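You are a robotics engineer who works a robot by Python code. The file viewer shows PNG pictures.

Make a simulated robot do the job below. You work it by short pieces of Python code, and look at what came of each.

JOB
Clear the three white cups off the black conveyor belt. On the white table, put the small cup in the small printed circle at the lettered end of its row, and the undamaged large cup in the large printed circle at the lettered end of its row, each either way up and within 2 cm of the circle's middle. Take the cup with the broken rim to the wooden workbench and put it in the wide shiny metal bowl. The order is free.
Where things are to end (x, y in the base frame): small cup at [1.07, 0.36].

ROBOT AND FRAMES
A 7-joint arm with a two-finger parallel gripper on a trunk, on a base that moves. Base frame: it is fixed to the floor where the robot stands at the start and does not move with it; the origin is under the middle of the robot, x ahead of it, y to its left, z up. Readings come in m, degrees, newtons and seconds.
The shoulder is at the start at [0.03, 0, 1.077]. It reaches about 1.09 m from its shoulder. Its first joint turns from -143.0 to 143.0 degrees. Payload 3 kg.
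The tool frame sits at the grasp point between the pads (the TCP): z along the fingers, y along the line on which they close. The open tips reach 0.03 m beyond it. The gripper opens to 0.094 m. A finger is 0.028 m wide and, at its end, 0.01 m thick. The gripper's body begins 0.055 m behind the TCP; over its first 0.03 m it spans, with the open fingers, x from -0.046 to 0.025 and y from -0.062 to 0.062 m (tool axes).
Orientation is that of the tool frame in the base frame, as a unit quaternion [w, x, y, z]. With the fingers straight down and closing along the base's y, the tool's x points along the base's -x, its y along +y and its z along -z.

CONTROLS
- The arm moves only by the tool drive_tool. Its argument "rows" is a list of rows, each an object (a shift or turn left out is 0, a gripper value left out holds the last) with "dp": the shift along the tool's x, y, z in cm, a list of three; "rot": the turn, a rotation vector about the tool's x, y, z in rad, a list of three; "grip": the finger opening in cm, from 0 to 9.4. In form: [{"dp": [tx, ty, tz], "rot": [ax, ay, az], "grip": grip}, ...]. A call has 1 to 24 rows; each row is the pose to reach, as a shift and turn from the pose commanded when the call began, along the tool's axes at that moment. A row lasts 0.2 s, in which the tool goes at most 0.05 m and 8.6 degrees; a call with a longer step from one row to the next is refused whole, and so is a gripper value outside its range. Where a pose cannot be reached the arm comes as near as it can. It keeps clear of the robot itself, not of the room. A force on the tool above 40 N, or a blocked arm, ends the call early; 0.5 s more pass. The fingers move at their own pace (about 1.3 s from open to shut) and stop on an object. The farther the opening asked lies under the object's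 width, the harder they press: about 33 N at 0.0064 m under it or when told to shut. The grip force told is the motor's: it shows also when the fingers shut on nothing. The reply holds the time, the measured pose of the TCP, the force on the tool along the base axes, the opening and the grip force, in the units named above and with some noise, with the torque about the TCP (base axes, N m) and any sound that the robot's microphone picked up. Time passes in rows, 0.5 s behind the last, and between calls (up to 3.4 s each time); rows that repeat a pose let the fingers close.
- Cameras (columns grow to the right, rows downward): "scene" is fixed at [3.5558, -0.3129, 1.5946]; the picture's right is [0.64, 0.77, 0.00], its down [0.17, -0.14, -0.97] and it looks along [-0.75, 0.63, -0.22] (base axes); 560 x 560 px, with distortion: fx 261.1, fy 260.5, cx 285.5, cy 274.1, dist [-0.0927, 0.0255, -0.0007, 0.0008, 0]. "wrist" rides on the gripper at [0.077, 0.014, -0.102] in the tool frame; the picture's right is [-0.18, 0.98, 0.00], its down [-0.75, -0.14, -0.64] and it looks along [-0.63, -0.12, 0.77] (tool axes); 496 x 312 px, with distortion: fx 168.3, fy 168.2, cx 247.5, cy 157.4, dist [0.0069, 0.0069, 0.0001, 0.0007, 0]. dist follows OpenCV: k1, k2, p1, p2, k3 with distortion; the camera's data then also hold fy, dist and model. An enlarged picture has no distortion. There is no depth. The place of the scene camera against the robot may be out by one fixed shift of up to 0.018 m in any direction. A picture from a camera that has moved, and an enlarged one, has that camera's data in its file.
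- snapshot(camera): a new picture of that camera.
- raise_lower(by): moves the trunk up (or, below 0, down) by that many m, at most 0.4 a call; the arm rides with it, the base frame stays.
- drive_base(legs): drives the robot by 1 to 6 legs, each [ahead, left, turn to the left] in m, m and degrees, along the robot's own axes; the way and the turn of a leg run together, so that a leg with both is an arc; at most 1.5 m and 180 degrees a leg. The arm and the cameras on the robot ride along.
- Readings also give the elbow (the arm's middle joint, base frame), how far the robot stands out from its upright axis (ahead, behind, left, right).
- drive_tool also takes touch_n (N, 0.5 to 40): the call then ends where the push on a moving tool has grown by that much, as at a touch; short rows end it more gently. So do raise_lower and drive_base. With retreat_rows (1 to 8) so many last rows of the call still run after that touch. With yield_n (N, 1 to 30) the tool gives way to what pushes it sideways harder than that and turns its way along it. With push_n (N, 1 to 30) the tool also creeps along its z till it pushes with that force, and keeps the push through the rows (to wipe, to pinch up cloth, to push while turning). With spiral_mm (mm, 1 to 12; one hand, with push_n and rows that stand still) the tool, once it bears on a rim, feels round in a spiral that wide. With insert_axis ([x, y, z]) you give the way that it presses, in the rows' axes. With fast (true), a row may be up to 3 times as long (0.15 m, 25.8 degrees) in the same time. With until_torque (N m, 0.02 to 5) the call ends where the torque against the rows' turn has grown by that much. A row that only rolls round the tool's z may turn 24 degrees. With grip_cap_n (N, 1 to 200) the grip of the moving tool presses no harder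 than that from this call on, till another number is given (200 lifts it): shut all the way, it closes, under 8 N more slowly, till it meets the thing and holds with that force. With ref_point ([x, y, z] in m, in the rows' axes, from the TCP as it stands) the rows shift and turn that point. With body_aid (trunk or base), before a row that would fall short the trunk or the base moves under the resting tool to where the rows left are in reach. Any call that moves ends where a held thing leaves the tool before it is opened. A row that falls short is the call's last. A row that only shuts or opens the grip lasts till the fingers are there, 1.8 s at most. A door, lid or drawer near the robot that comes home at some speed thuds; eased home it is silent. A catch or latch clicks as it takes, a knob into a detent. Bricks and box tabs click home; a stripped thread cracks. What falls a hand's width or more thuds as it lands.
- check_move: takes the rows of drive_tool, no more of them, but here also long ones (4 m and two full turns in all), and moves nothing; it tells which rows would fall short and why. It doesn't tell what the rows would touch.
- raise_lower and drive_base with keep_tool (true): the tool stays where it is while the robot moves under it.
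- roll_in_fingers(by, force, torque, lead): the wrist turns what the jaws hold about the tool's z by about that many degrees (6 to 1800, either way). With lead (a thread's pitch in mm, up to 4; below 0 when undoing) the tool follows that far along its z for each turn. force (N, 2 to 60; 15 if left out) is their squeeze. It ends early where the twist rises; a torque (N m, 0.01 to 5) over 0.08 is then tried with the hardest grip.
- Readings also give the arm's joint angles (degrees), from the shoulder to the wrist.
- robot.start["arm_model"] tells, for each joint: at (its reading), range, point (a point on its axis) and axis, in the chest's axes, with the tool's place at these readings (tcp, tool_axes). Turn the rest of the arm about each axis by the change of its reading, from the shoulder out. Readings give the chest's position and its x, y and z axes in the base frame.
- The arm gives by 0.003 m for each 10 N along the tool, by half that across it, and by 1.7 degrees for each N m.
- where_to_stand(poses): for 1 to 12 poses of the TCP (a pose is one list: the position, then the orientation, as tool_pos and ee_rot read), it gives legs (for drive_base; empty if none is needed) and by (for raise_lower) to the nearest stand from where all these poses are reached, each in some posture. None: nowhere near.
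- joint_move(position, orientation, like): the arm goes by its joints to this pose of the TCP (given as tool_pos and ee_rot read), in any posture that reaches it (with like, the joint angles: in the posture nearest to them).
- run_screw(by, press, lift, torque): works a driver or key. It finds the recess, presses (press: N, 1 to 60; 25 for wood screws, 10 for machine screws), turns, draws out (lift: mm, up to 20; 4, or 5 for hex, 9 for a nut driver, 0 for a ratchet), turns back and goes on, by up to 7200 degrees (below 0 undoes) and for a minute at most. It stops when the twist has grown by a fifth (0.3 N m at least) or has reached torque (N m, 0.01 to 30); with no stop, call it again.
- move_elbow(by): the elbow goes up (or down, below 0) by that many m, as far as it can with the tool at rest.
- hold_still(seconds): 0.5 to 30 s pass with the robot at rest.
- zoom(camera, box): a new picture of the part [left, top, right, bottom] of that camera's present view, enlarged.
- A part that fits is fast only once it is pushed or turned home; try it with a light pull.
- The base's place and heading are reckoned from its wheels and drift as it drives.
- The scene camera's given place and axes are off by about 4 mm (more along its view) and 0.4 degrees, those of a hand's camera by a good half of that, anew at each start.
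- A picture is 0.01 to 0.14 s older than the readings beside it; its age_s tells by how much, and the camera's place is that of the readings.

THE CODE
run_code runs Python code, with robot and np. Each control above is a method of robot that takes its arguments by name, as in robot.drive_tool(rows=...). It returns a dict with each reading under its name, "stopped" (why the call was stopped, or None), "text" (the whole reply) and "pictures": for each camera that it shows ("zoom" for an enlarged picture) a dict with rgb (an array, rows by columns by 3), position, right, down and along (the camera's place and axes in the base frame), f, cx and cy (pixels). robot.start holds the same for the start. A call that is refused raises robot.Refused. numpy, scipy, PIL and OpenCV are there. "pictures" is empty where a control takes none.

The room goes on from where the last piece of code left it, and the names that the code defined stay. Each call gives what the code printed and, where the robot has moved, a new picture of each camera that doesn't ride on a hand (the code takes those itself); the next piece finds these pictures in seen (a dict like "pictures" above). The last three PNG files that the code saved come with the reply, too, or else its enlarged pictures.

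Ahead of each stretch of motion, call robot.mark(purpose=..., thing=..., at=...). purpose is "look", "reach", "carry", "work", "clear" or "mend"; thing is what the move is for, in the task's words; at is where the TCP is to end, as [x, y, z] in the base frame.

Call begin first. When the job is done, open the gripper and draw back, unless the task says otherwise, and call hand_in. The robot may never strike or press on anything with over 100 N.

Request:
begin()

```text
The code runs in /workdir/runs/start0.
time_s: 0.0
tool_pos: [0.4185, -0.3042, 1.1797]
ee_rot: [-0.001, -0.001, 1.0, 0.001]
ft_force: [0.9, 0.9, -0.9]
wrist_torque: [0.02, -0.01, -0.06]
width: 0.0939
gripper_force: 0.0
joint angles: [34.3, 8.5, 3.8, 22.3, -7.6, 21.8, -34.4]
elbow: [0.2598, -0.1947, 1.5446]
trunk travel left (down, up): [-0.169, 0.221]
robot x, y, heading: [-0.0007, -0.0031, -0.0]
stands out: [0.486, 0.265, 0.235, 0.37]
chest position: [0.0013, -0.0022, 1.1624]
chest axes: [[1.0, 0.0, -0.0017], [0.0, 1.0, 0.0013], [0.0017, -0.0013, 1.0]]
at 0 s; pictures: scene
```

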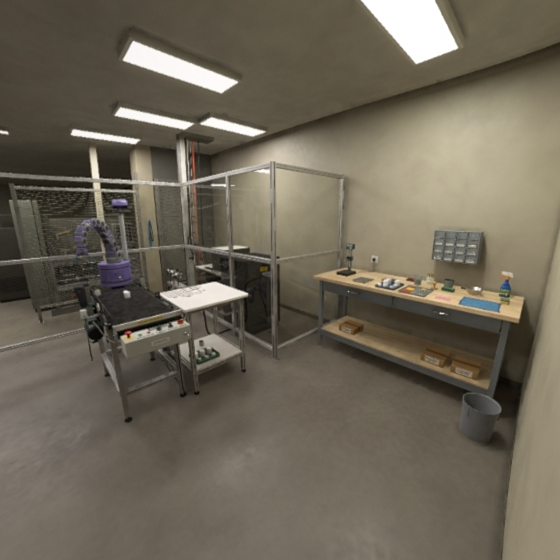

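```python
import numpy as np, cv2
from PIL import Image
print(robot.start.keys())
print(robot.start['arm_model'])
def save(p,n,s=1):
    im=Image.fromarray(p['rgb'])
    if s!=1: im=im.resize((int(im.width*s),int(im.height*s)),Image.LANCZOS)
    im.save(n)
z1=robot.zoom(camera='scene',box=[60,180,260,380])['pictures']['zoom']
print({k:v for k,v in z1.items() if k!='rgb'}, z1['rgb'].shape)
z2=robot.zoom(camera='scene',box=[310,210,530,430])['pictures']['zoom']
w0=robot.snapshot(camera='wrist')['pictures']['wrist']
print({k:v for k,v in w0.items() if k!='rgb'})
save(z1,'a.png',1.6);save(z2,'b.png',1.6);save(w0,'c.png',2)
```

```text
dict_keys(['stopped', 'text', 'time_s', 'tool_pos', 'ee_rot', 'ft_force', 'wrist_torque', 'width', 'gripper_force', 'joint angles', 'elbow', 'trunk travel left (down, up)', 'robot x, y, heading', 'stands out', 'chest position', 'chest axes', 'pictures', 'arm_model'])
{'at': [34.29, 8.45, 3.84, 22.33, -7.65, 21.77, -34.36], 'range': [[-141.0, 141.0], [-24.0, 37.0], [-36.0, 36.0], [-17.0, 37.0], [-164.0, 164.0], [-39.0, 39.0], [-172.0, 172.0]], 'point': [[0.0281, 0.0014, -0.0841], [0.0524, -0.0152, 0.1337], [0.0978, -0.0517, 0.2569], [0.2563, -0.1932, 0.3837], [0.3075, -0.2282, 0.3554], [0.4131, -0.3005, 0.2175], [0.4132, -0.3006, 0.1575]], 'axis': [[0.0017, -0.0013, -1.0], [1.6903, 2.4785, -0.0002], [1.4947, -1.0194, -0.8525], [2.4219, 3.1464, 0.4839], [0.7506, -0.5138, -0.4155], [1.6946, 2.4755, -0.0002], [0.0021, -0.0015, -1.0]], 'slides': [False, False, False, False, False, False, False], 'tcp': [0.4135, -0.3008, 0.0225], 'tool_axes': [[-1.0, 0.0006, -0.0021], [0.0006, 1.0, -0.0015], [0.0021, -0.0015, -1.0]]}
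{'position': array([ 3.5558, -0.3129,  1.5946]), 'right': array([0.6413, 0.7673, 0.    ]), 'down': array([ 0.1717, -0.1435, -0.9746]), 'along': array([-0.7478,  0.6251, -0.2238]), 'f': 671.7, 'cx': 625.5, 'cy': 262.6, 'age_s': 0.014} (560, 560, 3)
{'position': array([ 0.3398, -0.2899,  1.2828]), 'right': array([1.857e-01, 9.826e-01, 2.000e-04]), 'down': array([ 0.7543, -0.1427,  0.6407]), 'along': array([ 0.6296, -0.1189, -0.7677]), 'f': 168.3, 'cx': 247.5, 'cy': 157.4, 'fy': 168.2, 'dist': array([0.0069, 0.0069, 0.0001, 0.0007, 0.    ]), 'model': 'radial', 'age_s': 0.02}
at 0 s; pictures: a.png, b.png, c.png
```

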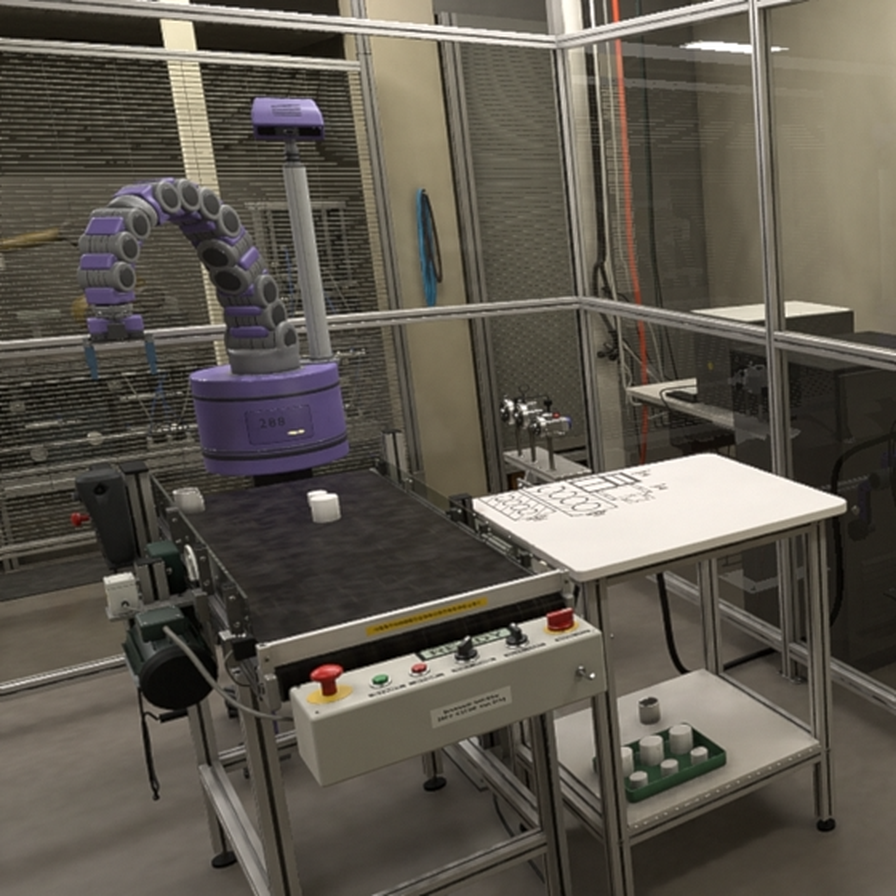

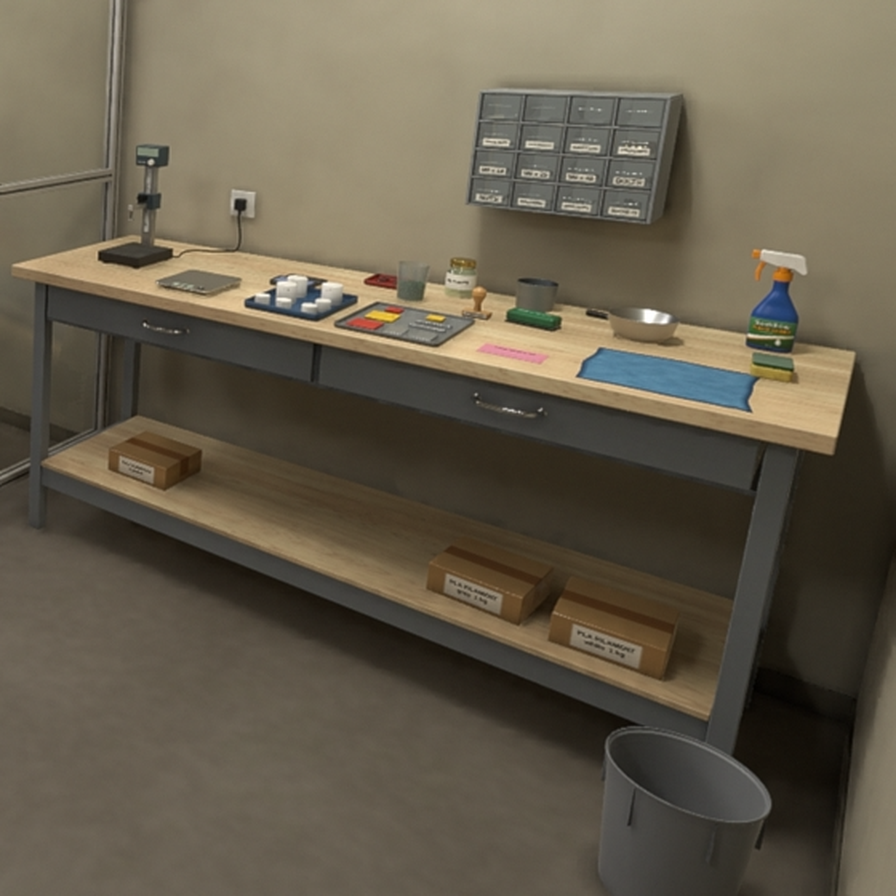

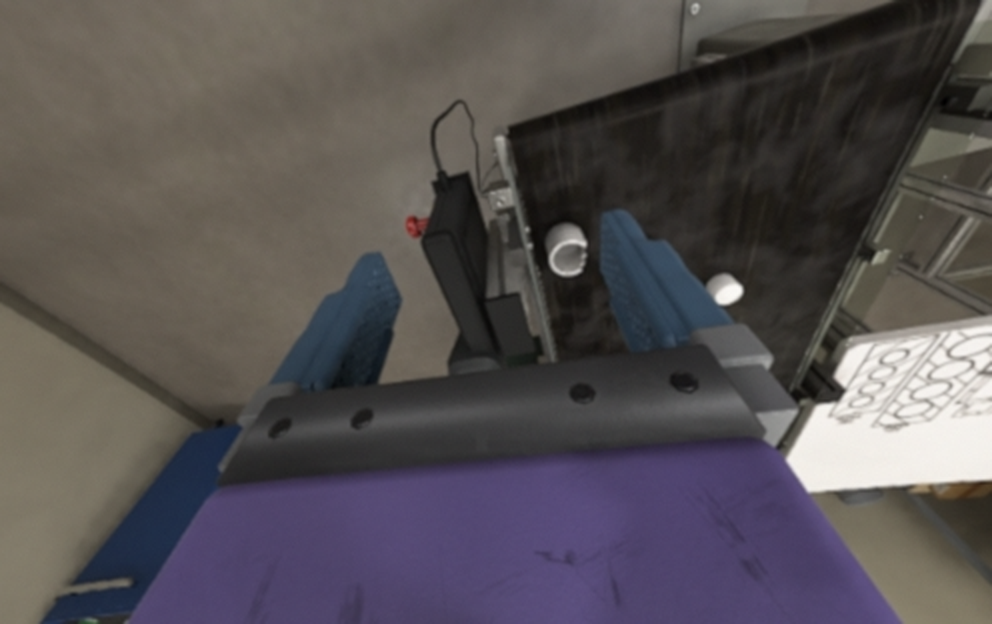

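```python
z3=robot.zoom(camera='scene',box=[90,262,150,322])['pictures']['zoom']
z4=robot.zoom(camera='scene',box=[155,262,225,332])['pictures']['zoom']
z5=robot.zoom(camera='wrist',box=[260,90,380,170])['pictures']['zoom']
save(z3,'a.png',1.6);save(z4,'b.png',1.6);save(z5,'c.png',2)
for z in (z3,z4,z5): print({k:v for k,v in z.items() if k!='rgb'}, z['rgb'].shape)
```

```text
{'position': array([ 3.5558, -0.3129,  1.5946]), 'right': array([0.6413, 0.7673, 0.    ]), 'down': array([ 0.1717, -0.1435, -0.9746]), 'along': array([-0.7478,  0.6251, -0.2238]), 'f': 2173.9, 'cx': 1718.0, 'cy': 121.4, 'age_s': 0.014} (560, 560, 3)
{'position': array([ 3.5558, -0.3129,  1.5946]), 'right': array([0.6413, 0.7673, 0.    ]), 'down': array([ 0.1717, -0.1435, -0.9746]), 'along': array([-0.7478,  0.6251, -0.2238]), 'f': 1990.5, 'cx': 1024.0, 'cy': 99.2, 'age_s': 0.014} (560, 560, 3)
{'position': array([ 0.3398, -0.2899,  1.2828]), 'right': array([1.857e-01, 9.826e-01, 2.000e-04]), 'down': array([ 0.7543, -0.1427,  0.6407]), 'along': array([ 0.6296, -0.1189, -0.7677]), 'f': 656.1, 'cx': -32.5, 'cy': 262.4, 'age_s': 0.02} (312, 496, 3)
at 0 s; pictures: a.png, b.png, c.png
```

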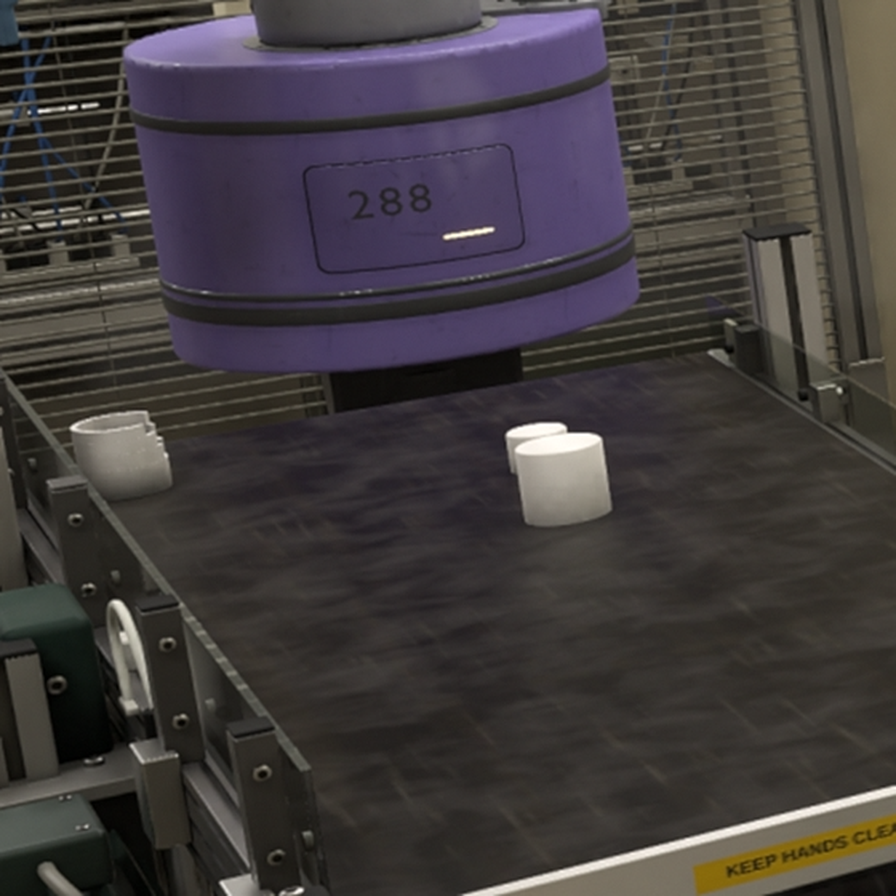

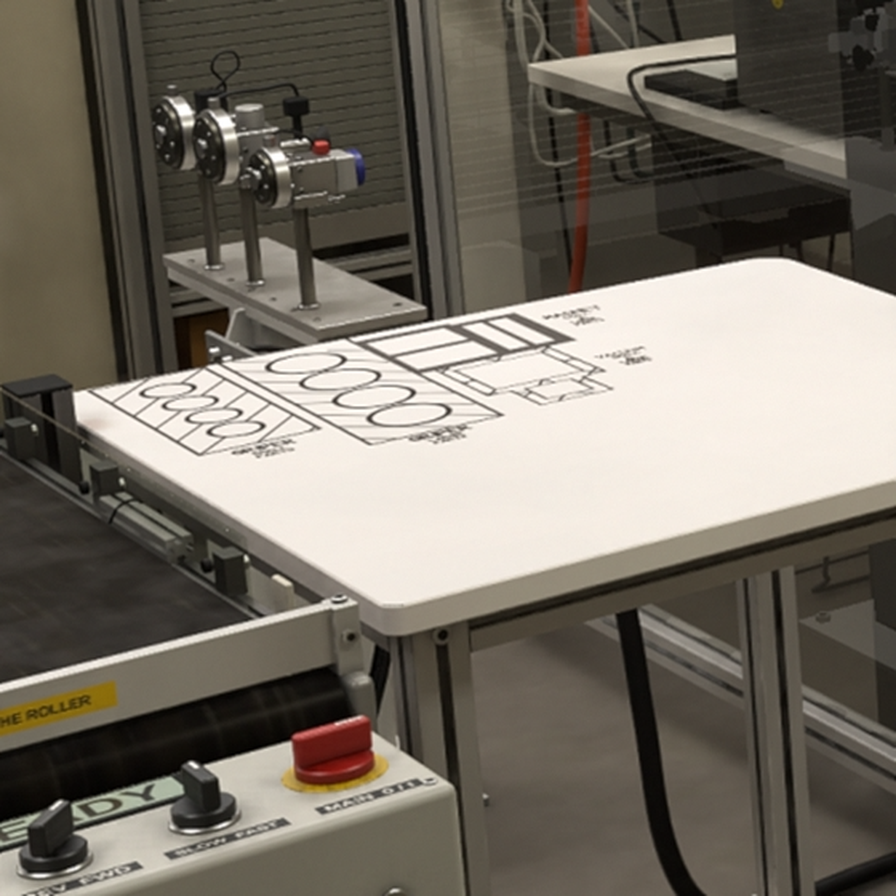

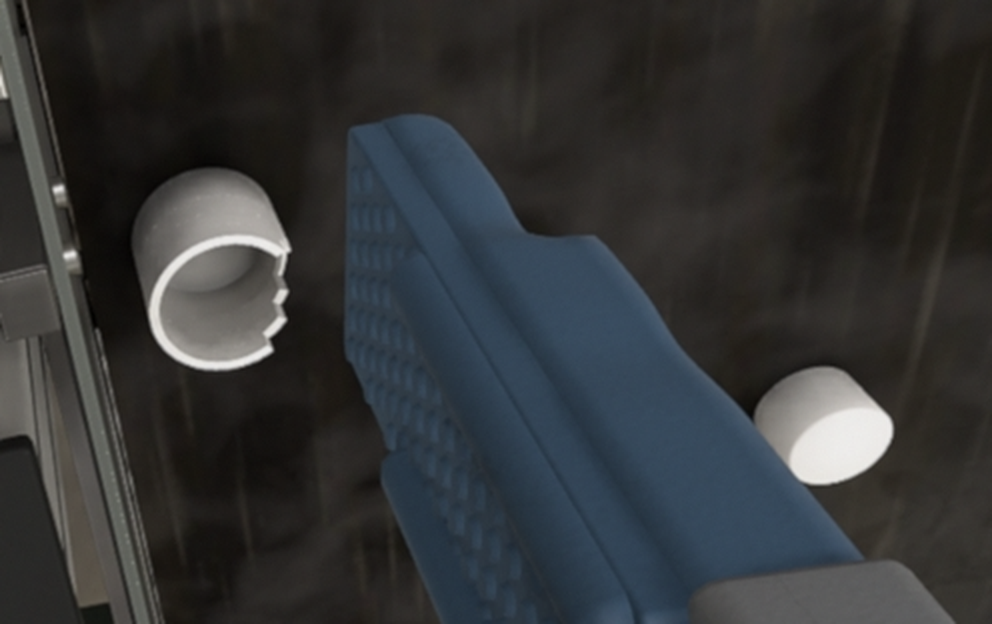

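```python
def ray(p,u,v):
    fy=p.get('fy',p['f'])
    if 'dist' in p and p['dist'] is not None:
        K=np.array([[p['f'],0,p['cx']],[0,fy,p['cy']],[0,0,1]])
        x,y=cv2.undistortPoints(np.array([[[u,v]]],float),K,np.array(p['dist'],float))[0,0]
    else:
        x=(u-p['cx'])/p['f'];y=(v-p['cy'])/fy
    d=np.array(p['along'])+x*np.array(p['right'])+y*np.array(p['down'])
    return np.array(p['position'],float),d/np.linalg.norm(d)
def proj(p,X):
    X=np.atleast_2d(np.array(X,float))-np.array(p['position'])
    R=np.array([p['right'],p['down'],p['along']])
    Xc=X@R.T
    K=np.array([[p['f'],0,p['cx']],[0,p.get('fy',p['f']),p['cy']],[0,0,1]])
    d=np.array(p.get('dist',np.zeros(5)),float)
    return cv2.projectPoints(Xc,np.zeros(3),np.zeros(3),K,d)[0][:,0]
def tri(*rs):
    A=np.zeros((3,3));b=np.zeros(3)
    for o,d in rs:
        M=np.eye(3)-np.outer(d,d);A+=M;b+=M@o
    X=np.linalg.solve(A,b)
    return X,[float(np.linalg.norm(np.cross(X-o,d))) for o,d in rs]
def onz(r,z):
    o,d=r;return o+d*(z-o[2])/d[2]
def R_(p,u,v,s=1): return ray(p,(u+.5)/s-.5,(v+.5)/s-.5)
np.set_printoptions(precision=4,suppress=True)
print('broken',tri(R_(z5,219,303,2),R_(z3,117,422,1.6)))
print('small',tri(R_(z5,841,445,2),R_(z3,536,431,1.6)))
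z6=robot.zoom(camera='wrist',box=[396,155,496,225])['pictures']['zoom']
z7=robot.zoom(camera='scene',box=[435,260,515,340])['pictures']['zoom']
z8=robot.zoom(camera='scene',box=[0,230,200,430])['pictures']['zoom']
save(z6,'a.png',2);save(z7,'b.png',1.6);save(z8,'c.png',1.6)
```

```text
broken (array([ 0.5808, -0.2326,  0.8938]), [0.005104217527063405, 0.005104217527063456])
small (array([0.7041, 0.0024, 0.8707]), [0.0018296001347819866, 0.0018296001347820068])
at 0 s; pictures: a.png, b.png, c.png
```

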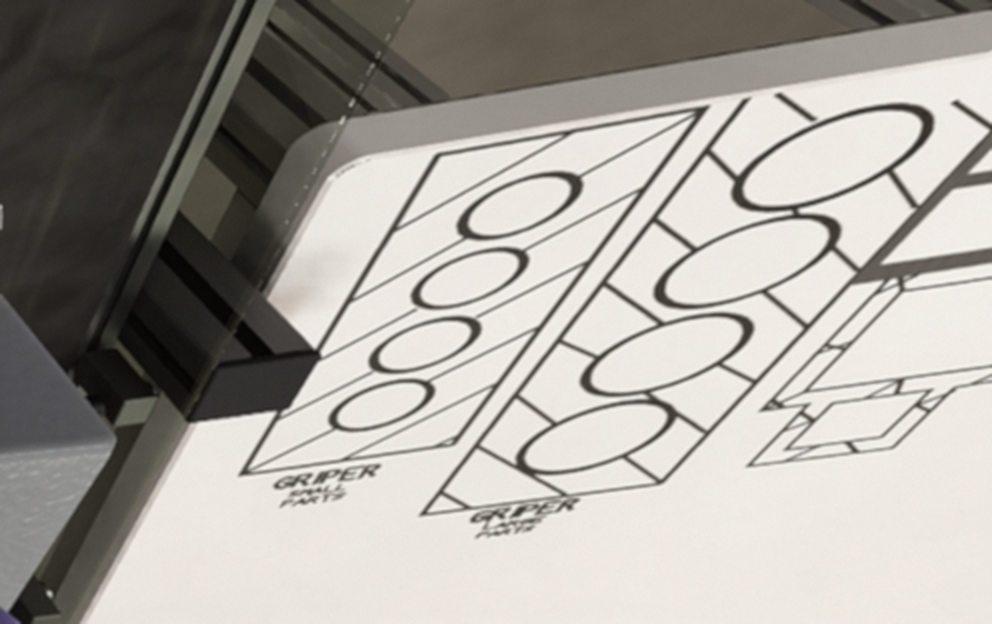

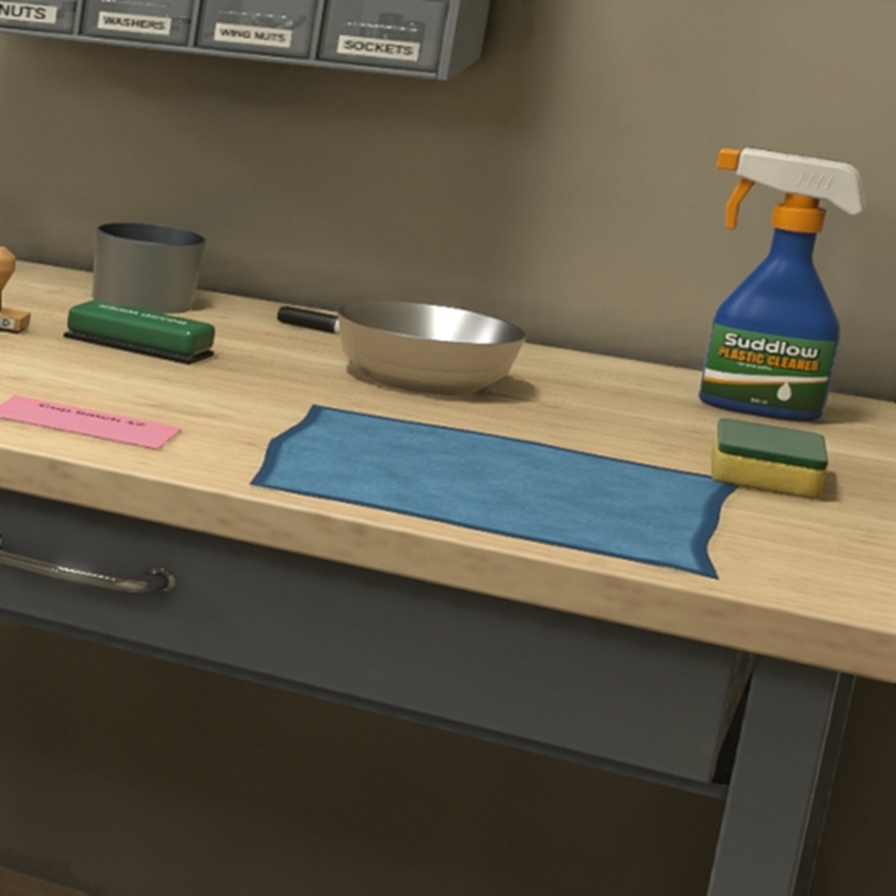

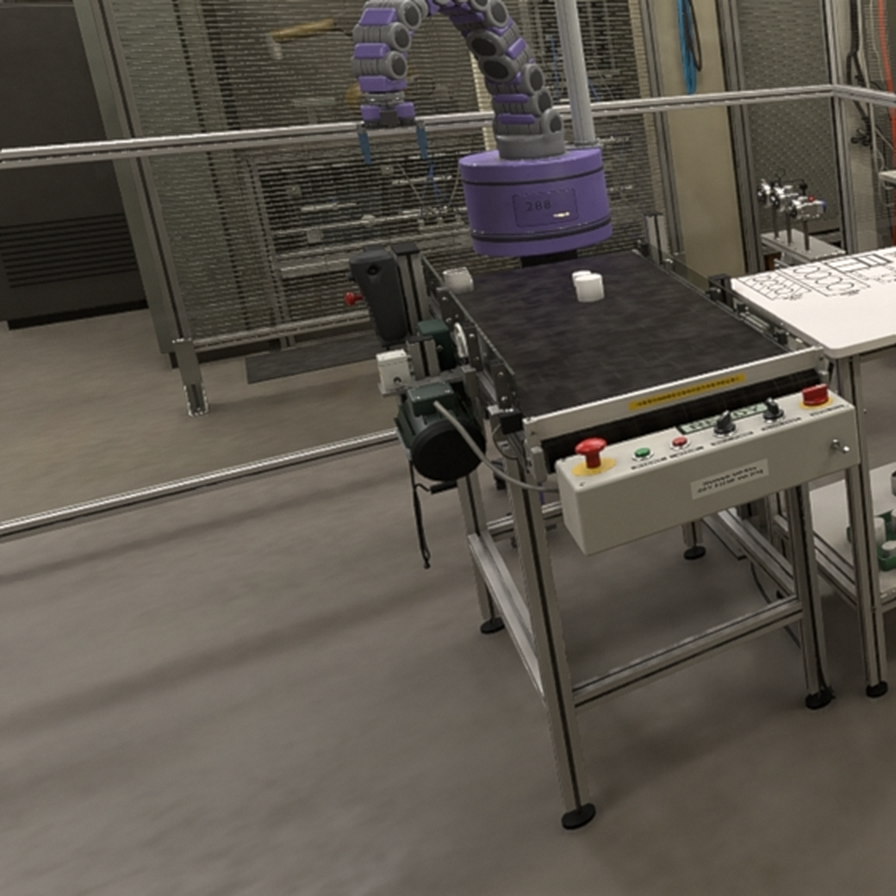

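```python
print('small circ',tri(R_(z6,382,405,2),R_(z4,241,429,1.6)))
print('large circ',tri(R_(z6,596,437,2),R_(z4,407,414,1.6)))
print('small c1',tri(R_(z6,520,205,2),R_(z4,168,390,1.6)))
print('large c1',tri(R_(z6,833,157,2),R_(z4,305,362,1.6)))
print('corner',tri(R_(z6,243,474,2),R_(z4,198,457,1.6)))
print('corner',tri(R_(z6,421,516,2),R_(z4,366,444,1.6)))
print('corner',tri(R_(z6,662,481,2),R_(z4,503,415,1.6)))
sc=robot.start['pictures']['scene']
print('conv feet', onz(R_(z8,578,820,1.6),0), onz(R_(z8,492,627,1.6),0), onz(R_(z8,818,703,1.6),0), onz(R_(z8,695,554,1.6),0), onz(R_(z8,877,692,1.6),0))
print('fence rail', onz(R_(z8,0,535,1.6),0.1), onz(R_(z8,390,440,1.6),0.1), onz(R_(z8,0,535,1.6),0.), onz(R_(z8,390,440,1.6),0.))
for n,(u,v) in dict(post=(275,359),post2=(320,335),tl=(243,372),tl2=(196,393),bench1=(320,343),bin=(477,436),wall=(510,470),wall2=(503,555)).items():
    print(n,onz(ray(sc,u,v),0))
for z in (0.85,0.9,0.95):
    print(z,'bench corners',onz(R_(z2,12,265,1.6),z),onz(R_(z2,836,438,1.6),z),onz(R_(z2,856,352,1.6),z),'bowl',onz(R_(z7,430,375,1.6),z))
for z in (0.83,0.84,0.85):
    print(z,'large base front',onz(R_(z3,568,525,1.6),z),'broken',onz(R_(z3,130,499,1.6),z))
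z9=robot.zoom(camera='scene',box=[0,120,300,420])['pictures']['zoom']
z10=robot.zoom(camera='scene',box=[260,200,560,500])['pictures']['zoom']
z11=robot.zoom(camera='wrist',box=[0,120,160,312])['pictures']['zoom']
save(z9,'a.png',1.8);save(z10,'b.png',1.8);save(z11,'c.png',2)
```

```text
small circ (array([1.0789, 0.36  , 0.8448]), [0.002257235847697446, 0.002257235847697618])
large circ (array([1.1235, 0.4712, 0.846 ]), [0.0012098283377750152, 0.0012098283377751106])
small c1 (array([0.9348, 0.3478, 0.8451]), [0.00150089369041281, 0.0015008936904124576])
large c1 (array([0.9262, 0.4569, 0.8455]), [0.0014885404013326008, 0.0014885404013326043])
corner (array([1.1264, 0.3157, 0.8452]), [0.0006235771642824654, 0.000623577164282477])
corner (array([1.1822, 0.4202, 0.847 ]), [0.001113732730310894, 0.0011137327303108666])
corner (array([1.1736, 0.5274, 0.8455]), [0.0017185620499484222, 0.0017185620499482635])
conv feet [ 1.4658 -0.2171  0.    ] [ 0.6364 -0.2839  0.    ] [1.4311 0.2446 0.    ] [0.6013 0.1826 0.    ] [1.48   0.3587 0.    ]
fence rail [-0.5172 -1.2642  0.1   ] [-0.5771 -0.4416  0.1   ] [-0.7897 -1.3278 -0.    ] [-0.8537 -0.4502  0.    ]
post [1.4564 1.2867 0.    ]
post2 [1.3671 2.1264 0.    ]
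tl [1.4471 0.8726 0.    ]
tl2 [1.4684 0.3552 0.    ]
bench1 [1.5233 1.9582 0.    ]
bin [3.3226 1.751  0.    ]
wall [3.5447 1.5959 0.    ]
wall2 [3.5952 1.0274 0.    ]
0.85 bench corners [1.3509 1.9811 0.85  ] [3.3639 2.1486 0.85  ] [3.3069 2.887  0.85  ] bowl [2.9383 2.6496 0.85  ]
0.9 bench corners [1.499 1.827 0.9  ] [3.3768 1.9833 0.9   ] [3.3236 2.6721 0.9   ] bowl [2.9798 2.4507 0.9   ]
0.95 bench corners [1.647 1.673 0.95 ] [3.3897 1.818  0.95  ] [3.3403 2.4573 0.95  ] bowl [3.0212 2.2518 0.95  ]
0.83 large base front [0.8163 0.002  0.83  ] broken [ 0.5488 -0.2269  0.83  ]
0.84 large base front [ 0.8521 -0.0021  0.84  ] broken [ 0.5881 -0.228   0.84  ]
0.85 large base front [ 0.8879 -0.0062  0.85  ] broken [ 0.6274 -0.2292  0.85  ]
at 0 s; pictures: a.png, b.png, c.png
```

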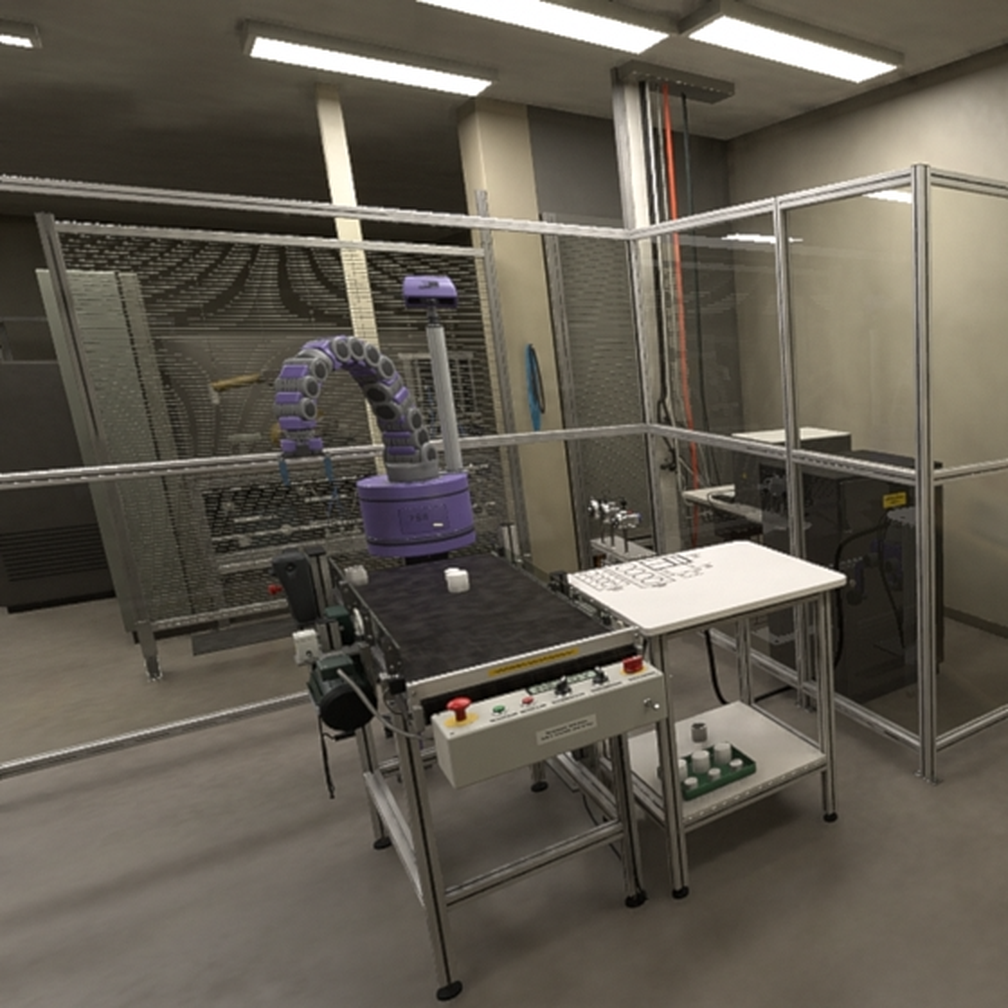

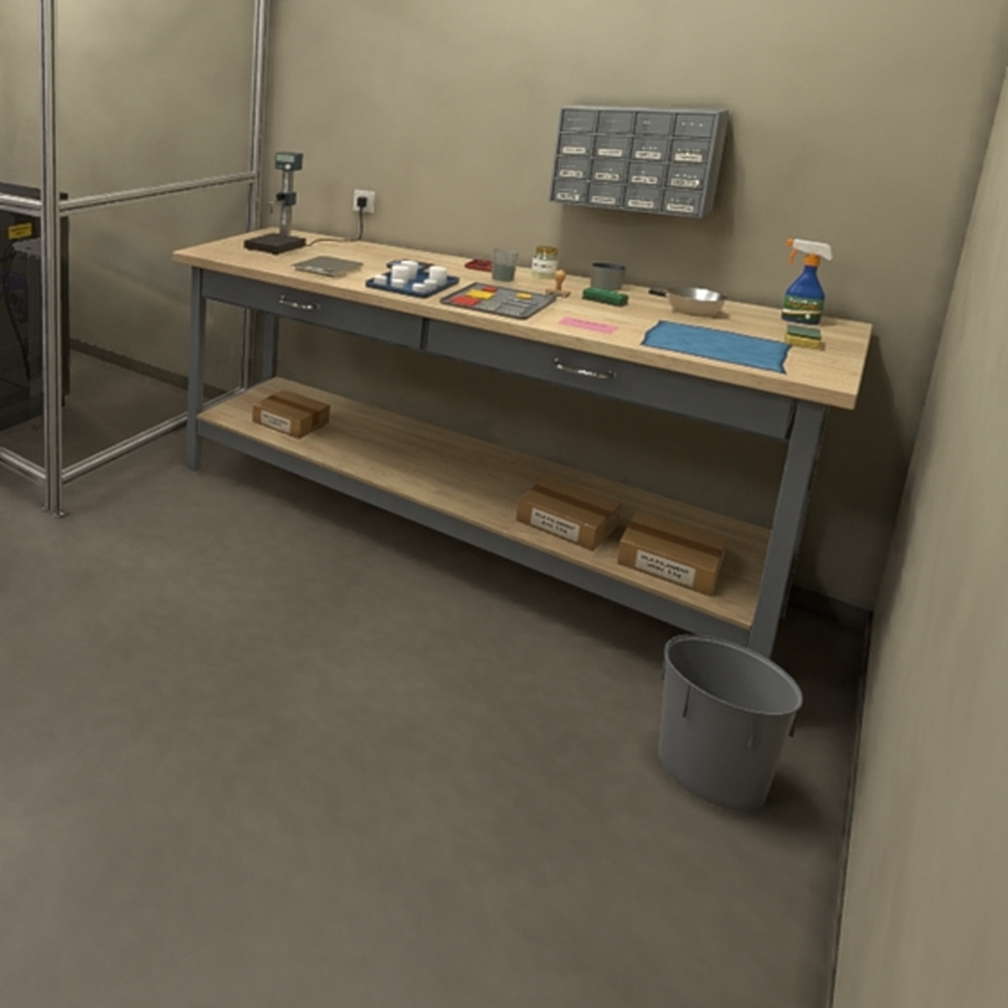

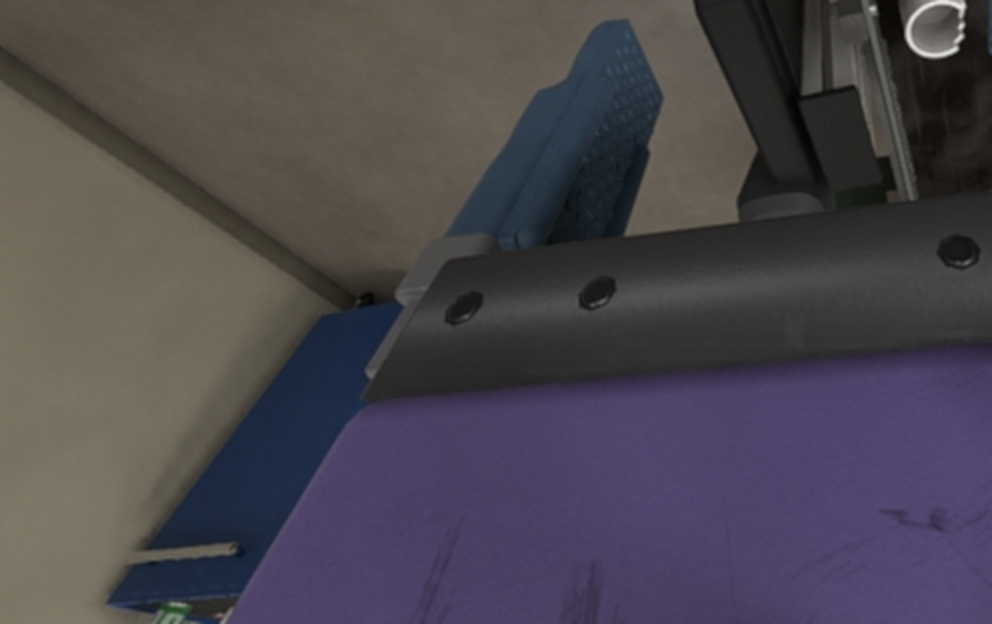

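```python
from scipy.spatial.transform import Rotation as Rot, Slerp
print('wall', onz(R_(z11,0,45,2),0), onz(R_(z11,350,292,2),0),'caster',onz(R_(z11,365,295,2),0),'cab', onz(R_(z11,322,315,2),0.1), onz(R_(z11,400,303,2),0.1))
print('belt end', onz(R_(w0,508,135,2),0.83), onz(R_(w0,920,10,2),0.83))
print('estop', tri(R_(w0,413,226,2),R_(z8,348,298,1.6)))
print('plate', onz(R_(w0,682,5,2),0), onz(R_(w0,680,70,2),0), onz(R_(w0,700,45,2),0))
def Rdown(yaw=0,tilt=0):
    # yaw about base z; tilt>0: fingers lean outward (along heading yaw)
    R0=np.array([[-1,0,0],[0,1,0],[0,0,-1]],float)
    return Rot.from_euler('z',yaw,degrees=True)*Rot.from_euler('y',-tilt,degrees=True)*Rot.from_matrix(R0)
def q(R):
    x,y,z,w=R.as_quat();return [w,x,y,z]
def Rq(qq): return Rot.from_quat([qq[1],qq[2],qq[3],qq[0]])
def pose(p,R): return [float(x) for x in list(p)+q(R)]
for name,ps in dict(broken=[pose([.58,-.23,.87],Rdown(90))],small=[pose([.70,0,.87],Rdown(0))],large=[pose([.82,0,.87],Rdown(0))],sc=[pose([1.07,.36,.88],Rdown(20))],lc=[pose([1.12,.47,.88],Rdown(20))],
   all=[pose([.70,0,.87],Rdown(0)),pose([.82,0,.87],Rdown(0)),pose([1.07,.36,.88],Rdown(20)),pose([1.12,.47,.88],Rdown(20))],
   allt=[pose([.70,0,.87],Rdown(0,25)),pose([.82,0,.87],Rdown(0,25)),pose([1.07,.36,.88],Rdown(20,25)),pose([1.12,.47,.88],Rdown(20,25))]).items():
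    r=robot.where_to_stand(poses=ps);print(name,r['text'])
```

```text
wall [ 0.7124 -2.605   0.    ] [ 1.9182 -2.512   0.    ] caster [ 1.9484 -2.4672  0.    ] cab [ 1.9139 -2.5596  0.1   ] [ 1.8956 -2.2036  0.1   ]
belt end [ 0.4349 -0.2925  0.83  ] [0.4084 0.1157 0.83  ]
estop (array([ 0.5146, -0.4337,  0.8553]), [0.0027454480667571017, 0.00274544806675701])
plate [0.3839 0.2286 0.    ] [0.5338 0.2487 0.    ] [ 0.4837  0.2957 -0.    ]
broken legs: []
by: 0.0
small legs: []
by: 0.0
large legs: [[0.075, 0.0, 0.0]]
by: 0.0
sc legs: None
by: None
lc legs: None
by: None
all legs: None
by: None
allt legs: None
by: None
at 0 s; pictures: scene
```

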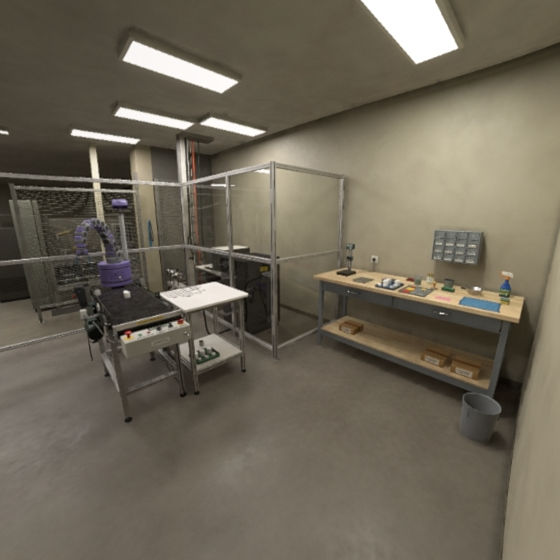

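```python
am=robot.start['arm_model']
AT=np.array(am['at']);RG=np.array(am['range']);PT=np.array(am['point']);AX=np.array(am['axis'])
def fk(j):
    p=np.array(am['tcp']);M=np.array(am['tool_axes']).T
    for i in range(6,-1,-1):
        r=Rot.from_rotvec(AX[i]*np.radians(j[i]-AT[i])).as_matrix()
        p=PT[i]+r@(p-PT[i]);M=r@M
    return p,M
cur=dict(p=np.array(robot.start['tool_pos']),R=Rq(robot.start['ee_rot']))
def row(p,R,g=None,p0=None,R0=None):
    p0=cur['p'] if p0 is None else p0;R0=cur['R'] if R0 is None else R0
    d=dict(dp=[float(x) for x in R0.inv().apply(np.array(p,float)-p0)*100],rot=[float(x) for x in (R0.inv()*R).as_rotvec()])
    if g is not None:d['grip']=float(g)
    return d
for tilt in (0,15,30,45,60):
  for x in (0.7,0.75,0.8,0.85,0.9,0.95,1.0):
    r=robot.check_move(rows=[row([x,0,0.95],Rdown(0,tilt)),row([x,0,0.87],Rdown(0,tilt))])
    print(tilt,x,r['text'].replace('\n',' | ')[:400])
```

```text
0 0.7 every row is in reach
0 0.75 every row is in reach
0 0.8 would fall short: row 1, 2 (row 1: the arm can't take that pose from this posture; short by 0.05 m and 0.0 degrees; no clear posture reaches the last pose from here; it does with the base 0.1 m ahead and 0.0 to the left; it does with the tool turned by [0.0, -15.0, 0.0] degrees about the base axes; with body_aid the robot looks for a place from which the rows are in reach)
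0 0.85 would fall short: row 1, 2 (row 1: the arm can't take that pose from this posture; short by 0.119 m and 0.0 degrees; no clear posture reaches the last pose from here; it does with the base 0.1 m ahead and 0.0 to the left; it does with the tool turned by [0.0, -30.0, 0.0] degrees about the base axes; with body_aid the robot looks for a place from which the rows are in reach)
0 0.9 would fall short: row 1, 2 (row 1: the arm can't take that pose from this posture; short by 0.182 m and 0.0 degrees; no clear posture reaches the last pose from here; it does with the base 0.2 m ahead and 0.0 to the left; with body_aid the robot looks for a place from which the rows are in reach)
0 0.95 would fall short: row 1, 2 (row 1: the arm can't take that pose from this posture; short by 0.243 m and 0.0 degrees; no clear posture reaches the last pose from here; it does with the base 0.2 m ahead and 0.0 to the left; with body_aid the robot looks for a place from which the rows are in reach)
0 1.0 would fall short: row 1, 2 (row 1: the arm can't take that pose from this posture; short by 0.302 m and 0.0 degrees; no clear posture reaches the last pose from here; it does with the base 0.3 m ahead and 0.0 to the left; with body_aid the robot looks for a place from which the rows are in reach)
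15 0.7 every row is in reach
15 0.75 every row is in reach
15 0.8 every row is in reach
15 0.85 would fall short: row 1, 2 (row 1: the arm can't take that pose from this posture; short by 0.037 m and 1.0 degrees; no clear posture reaches the last pose from here; it does with the base 0.1 m ahead and 0.0 to the left; it does with the tool turned by [10.0, -11.0, 3.0] degrees about the base axes; with body_aid the robot looks for a place from which the rows are in reach)
15 0.9 would fall short: row 1, 2 (row 1: the arm can't take that pose from this posture; short by 0.111 m and 2.0 degrees; no clear posture reaches the last pose from here; it does with the base 0.1 m ahead and 0.0 to the left; it does with the tool turned by [0.0, -30.0, 0.0] degrees about the base axes; with body_aid the robot looks for a place from which the rows are in reach)
15 0.95 would fall short: row 1, 2 (row 1: the arm can't take that pose from this posture; short by 0.18 m and 4.0 degrees; no clear posture reaches the last pose from here; it does with the base 0.2 m ahead and 0.0 to the left; with body_aid the robot looks for a place from which the rows are in reach)
15 1.0 would fall short: row 1, 2 (row 1: the arm can't take that pose from this posture; short by 0.244 m and 5.0 degrees; no clear posture reaches the last pose from here; it does with the base 0.2 m ahead and 0.0 to the left; with body_aid the robot looks for a place from which the rows are in reach)
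30 0.7 every row is in reach
30 0.75 every row is in reach
30 0.8 every row is in reach
30 0.85 every row is in reach
30 0.9 would fall short: row 1, 2 (row 1: the arm can't take that pose from this posture; short by 0.03 m and 1.0 degrees; no clear posture reaches the last pose from here; it does with the base 0.1 m ahead and 0.0 to the left; it does with the tool turned by [0.0, -15.0, 0.0] degrees about the base axes; with body_aid the robot looks for a place from which the rows are in reach)
30 0.95 would fall short: row 1, 2 (row 1: the arm can't take that pose from this posture; short by 0.106 m and 5.0 degrees; no clear posture reaches the last pose from here; it does with the base 0.1 m ahead and 0.0 to the left; with body_aid the robot looks for a place from which the rows are in reach)
30 1.0 would fall short: row 1, 2 (row 1: the arm can't take that pose from this posture; short by 0.18 m and 7.0 degrees; no clear posture reaches the last pose from here; it does with the base 0.2 m ahead and 0.0 to the left; with body_aid the robot looks for a place from which the rows are in reach)
45 0.7 every row is in reach
45 0.75 every row is in reach
45 0.8 every row is in reach
45 0.85 every row is in reach
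45 0.9 every row is in reach
45 0.95 would fall short: row 1, 2 (row 1: the arm can't take that pose from this posture; short by 0.04 m and 3.0 degrees; no clear posture reaches the last pose from here; it does with the base 0.1 m ahead and 0.0 to the left; with body_aid the robot looks for a place from which the rows are in reach)
45 1.0 would fall short: row 1, 2 (row 1: the arm can't take that pose from this posture; short by 0.113 m and 7.0 degrees; no clear posture reaches the last pose from here; it does with the base 0.1 m ahead and 0.0 to the left; with body_aid the robot looks for a place from which the rows are in reach)
60 0.7 every row is in reach
60 0.75 every row is in reach
60 0.8 every row is in reach
60 0.85 every row is in reach
60 0.9 every row is in reach
60 0.95 would fall short: row 2 (row 2: joint 2 at its end (1 is at the shoulder); short by 0.069 m and 0.0 degrees; the last pose is in reach with the trunk moved by -0.1 m; with body_aid the robot looks for a place from which the rows are in reach)
60 1.0 would fall short: row 1, 2 (row 1: the arm can't take that pose from this posture; short by 0.063 m and 5.0 degrees; no clear posture reaches the last pose from here; it does with the base 0.1 m ahead and 0.0 to the left; with body_aid the robot looks for a place from which the rows are in reach)
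at 0 s; pictures: scene
```

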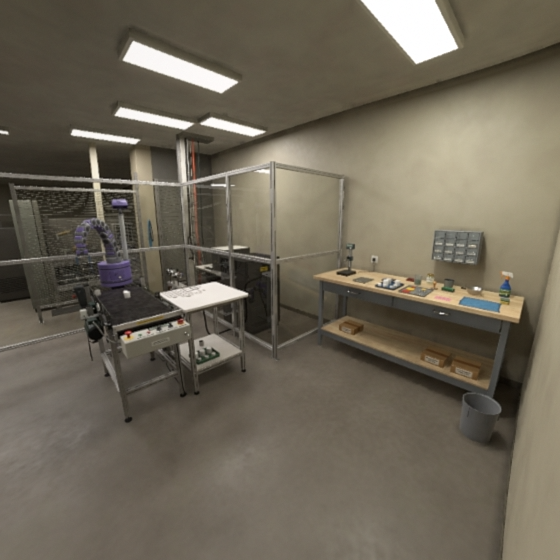

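```python
for tilt in (0,20,30,40,50,60,70,80):
  for yaw in (0,15,180,200):
    out=[]
    for p in ([1.07,.36,.88],[1.12,.47,.885]):
        r=robot.where_to_stand(poses=[pose(p,Rdown(yaw,tilt))]);out.append(r['text'].replace('\n',' '))
    print(tilt,yaw,out)
z12=robot.zoom(camera='wrist',box=[330,0,496,170])['pictures']['zoom']
z13=robot.zoom(camera='scene',box=[90,320,190,420])['pictures']['zoom']
z14=robot.zoom(camera='scene',box=[130,245,230,345])['pictures']['zoom']
save(z12,'a.png',2.4);save(z13,'b.png',1.8);save(z14,'c.png',1.8)
```

```text
0 0 ['legs: None by: None', 'legs: None by: None']
0 15 ['legs: None by: None', 'legs: None by: None']
0 180 ['legs: None by: None', 'legs: None by: None']
0 200 ['legs: None by: None', 'legs: None by: None']
20 0 ['legs: None by: None', 'legs: None by: None']
20 15 ['legs: None by: None', 'legs: None by: None']
20 180 ['legs: None by: None', 'legs: None by: None']
20 200 ['legs: None by: None', 'legs: None by: None']
30 0 ['legs: [[0.3, 0.75, 0.0], [0.0, 0.0, -60.0]] by: -0.1', 'legs: [[0.3, 0.75, 0.0], [0.0, 0.0, -60.0]] by: -0.1']
30 15 ['legs: None by: None', 'legs: None by: None']
30 180 ['legs: None by: None', 'legs: None by: None']
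30 200 ['legs: None by: None', 'legs: None by: None']
40 0 ['legs: [[0.3, 0.75, 0.0], [0.0, 0.0, 30.0]] by: -0.1', 'legs: [[0.3, 0.75, 0.0], [0.0, 0.0, 30.0]] by: 0.0']
40 15 ['legs: [[0.3, 0.75, 0.0], [0.0, 0.0, -60.0]] by: -0.1', 'legs: [[0.3, 0.75, 0.0], [0.0, 0.0, 30.0]] by: -0.1']
40 180 ['legs: None by: None', 'legs: None by: None']
40 200 ['legs: None by: None', 'legs: None by: None']
50 0 ['legs: [[0.15, 0.225, 0.0], [0.0, 0.0, 15.0]] by: -0.1', 'legs: [[0.3, 0.75, 0.0], [0.0, 0.0, 30.0]] by: 0.0']
50 15 ['legs: [[0.15, 0.225, 0.0], [0.0, 0.0, 15.0]] by: -0.1', 'legs: [[0.3, 0.75, 0.0], [0.0, 0.0, 30.0]] by: 0.0']
50 180 ['legs: None by: None', 'legs: None by: None']
50 200 ['legs: None by: None', 'legs: None by: None']
60 0 ['legs: [[0.15, 0.225, 0.0], [0.0, 0.0, 15.0]] by: -0.1', 'legs: [[0.3, 0.75, 0.0], [0.0, 0.0, 30.0]] by: 0.0']
60 15 ['legs: [[0.15, 0.225, 0.0], [0.0, 0.0, 15.0]] by: -0.1', 'legs: [[0.3, 0.75, 0.0], [0.0, 0.0, 30.0]] by: 0.0']
60 180 ['legs: None by: None', 'legs: None by: None']
60 200 ['legs: None by: None', 'legs: None by: None']
70 0 ['legs: [[0.15, 0.225, 0.0], [0.0, 0.0, 15.0]] by: -0.1', 'legs: [[0.3, 0.75, 0.0], [0.0, 0.0, 30.0]] by: 0.0']
70 15 ['legs: [[0.15, 0.225, 0.0], [0.0, 0.0, 15.0]] by: -0.1', 'legs: [[0.3, 0.75, 0.0], [0.0, 0.0, 30.0]] by: 0.0']
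70 180 ['legs: None by: None', 'legs: None by: None']
70 200 ['legs: None by: None', 'legs: None by: None']
80 0 ['legs: [[0.15, 0.225, 0.0], [0.0, 0.0, 15.0]] by: -0.1', 'legs: [[0.3, 0.75, 0.0], [0.0, 0.0, 30.0]] by: 0.0']
80 15 ['legs: [[0.15, 0.225, 0.0], [0.0, 0.0, 15.0]] by: -0.1', 'legs: [[0.3, 0.75, 0.0], [0.0, 0.0, 30.0]] by: -0.1']
80 180 ['legs: None by: None', 'legs: None by: None']
80 200 ['legs: None by: None', 'legs: None by: None']
at 0 s; pictures: scene, a.png, b.png, c.png
```

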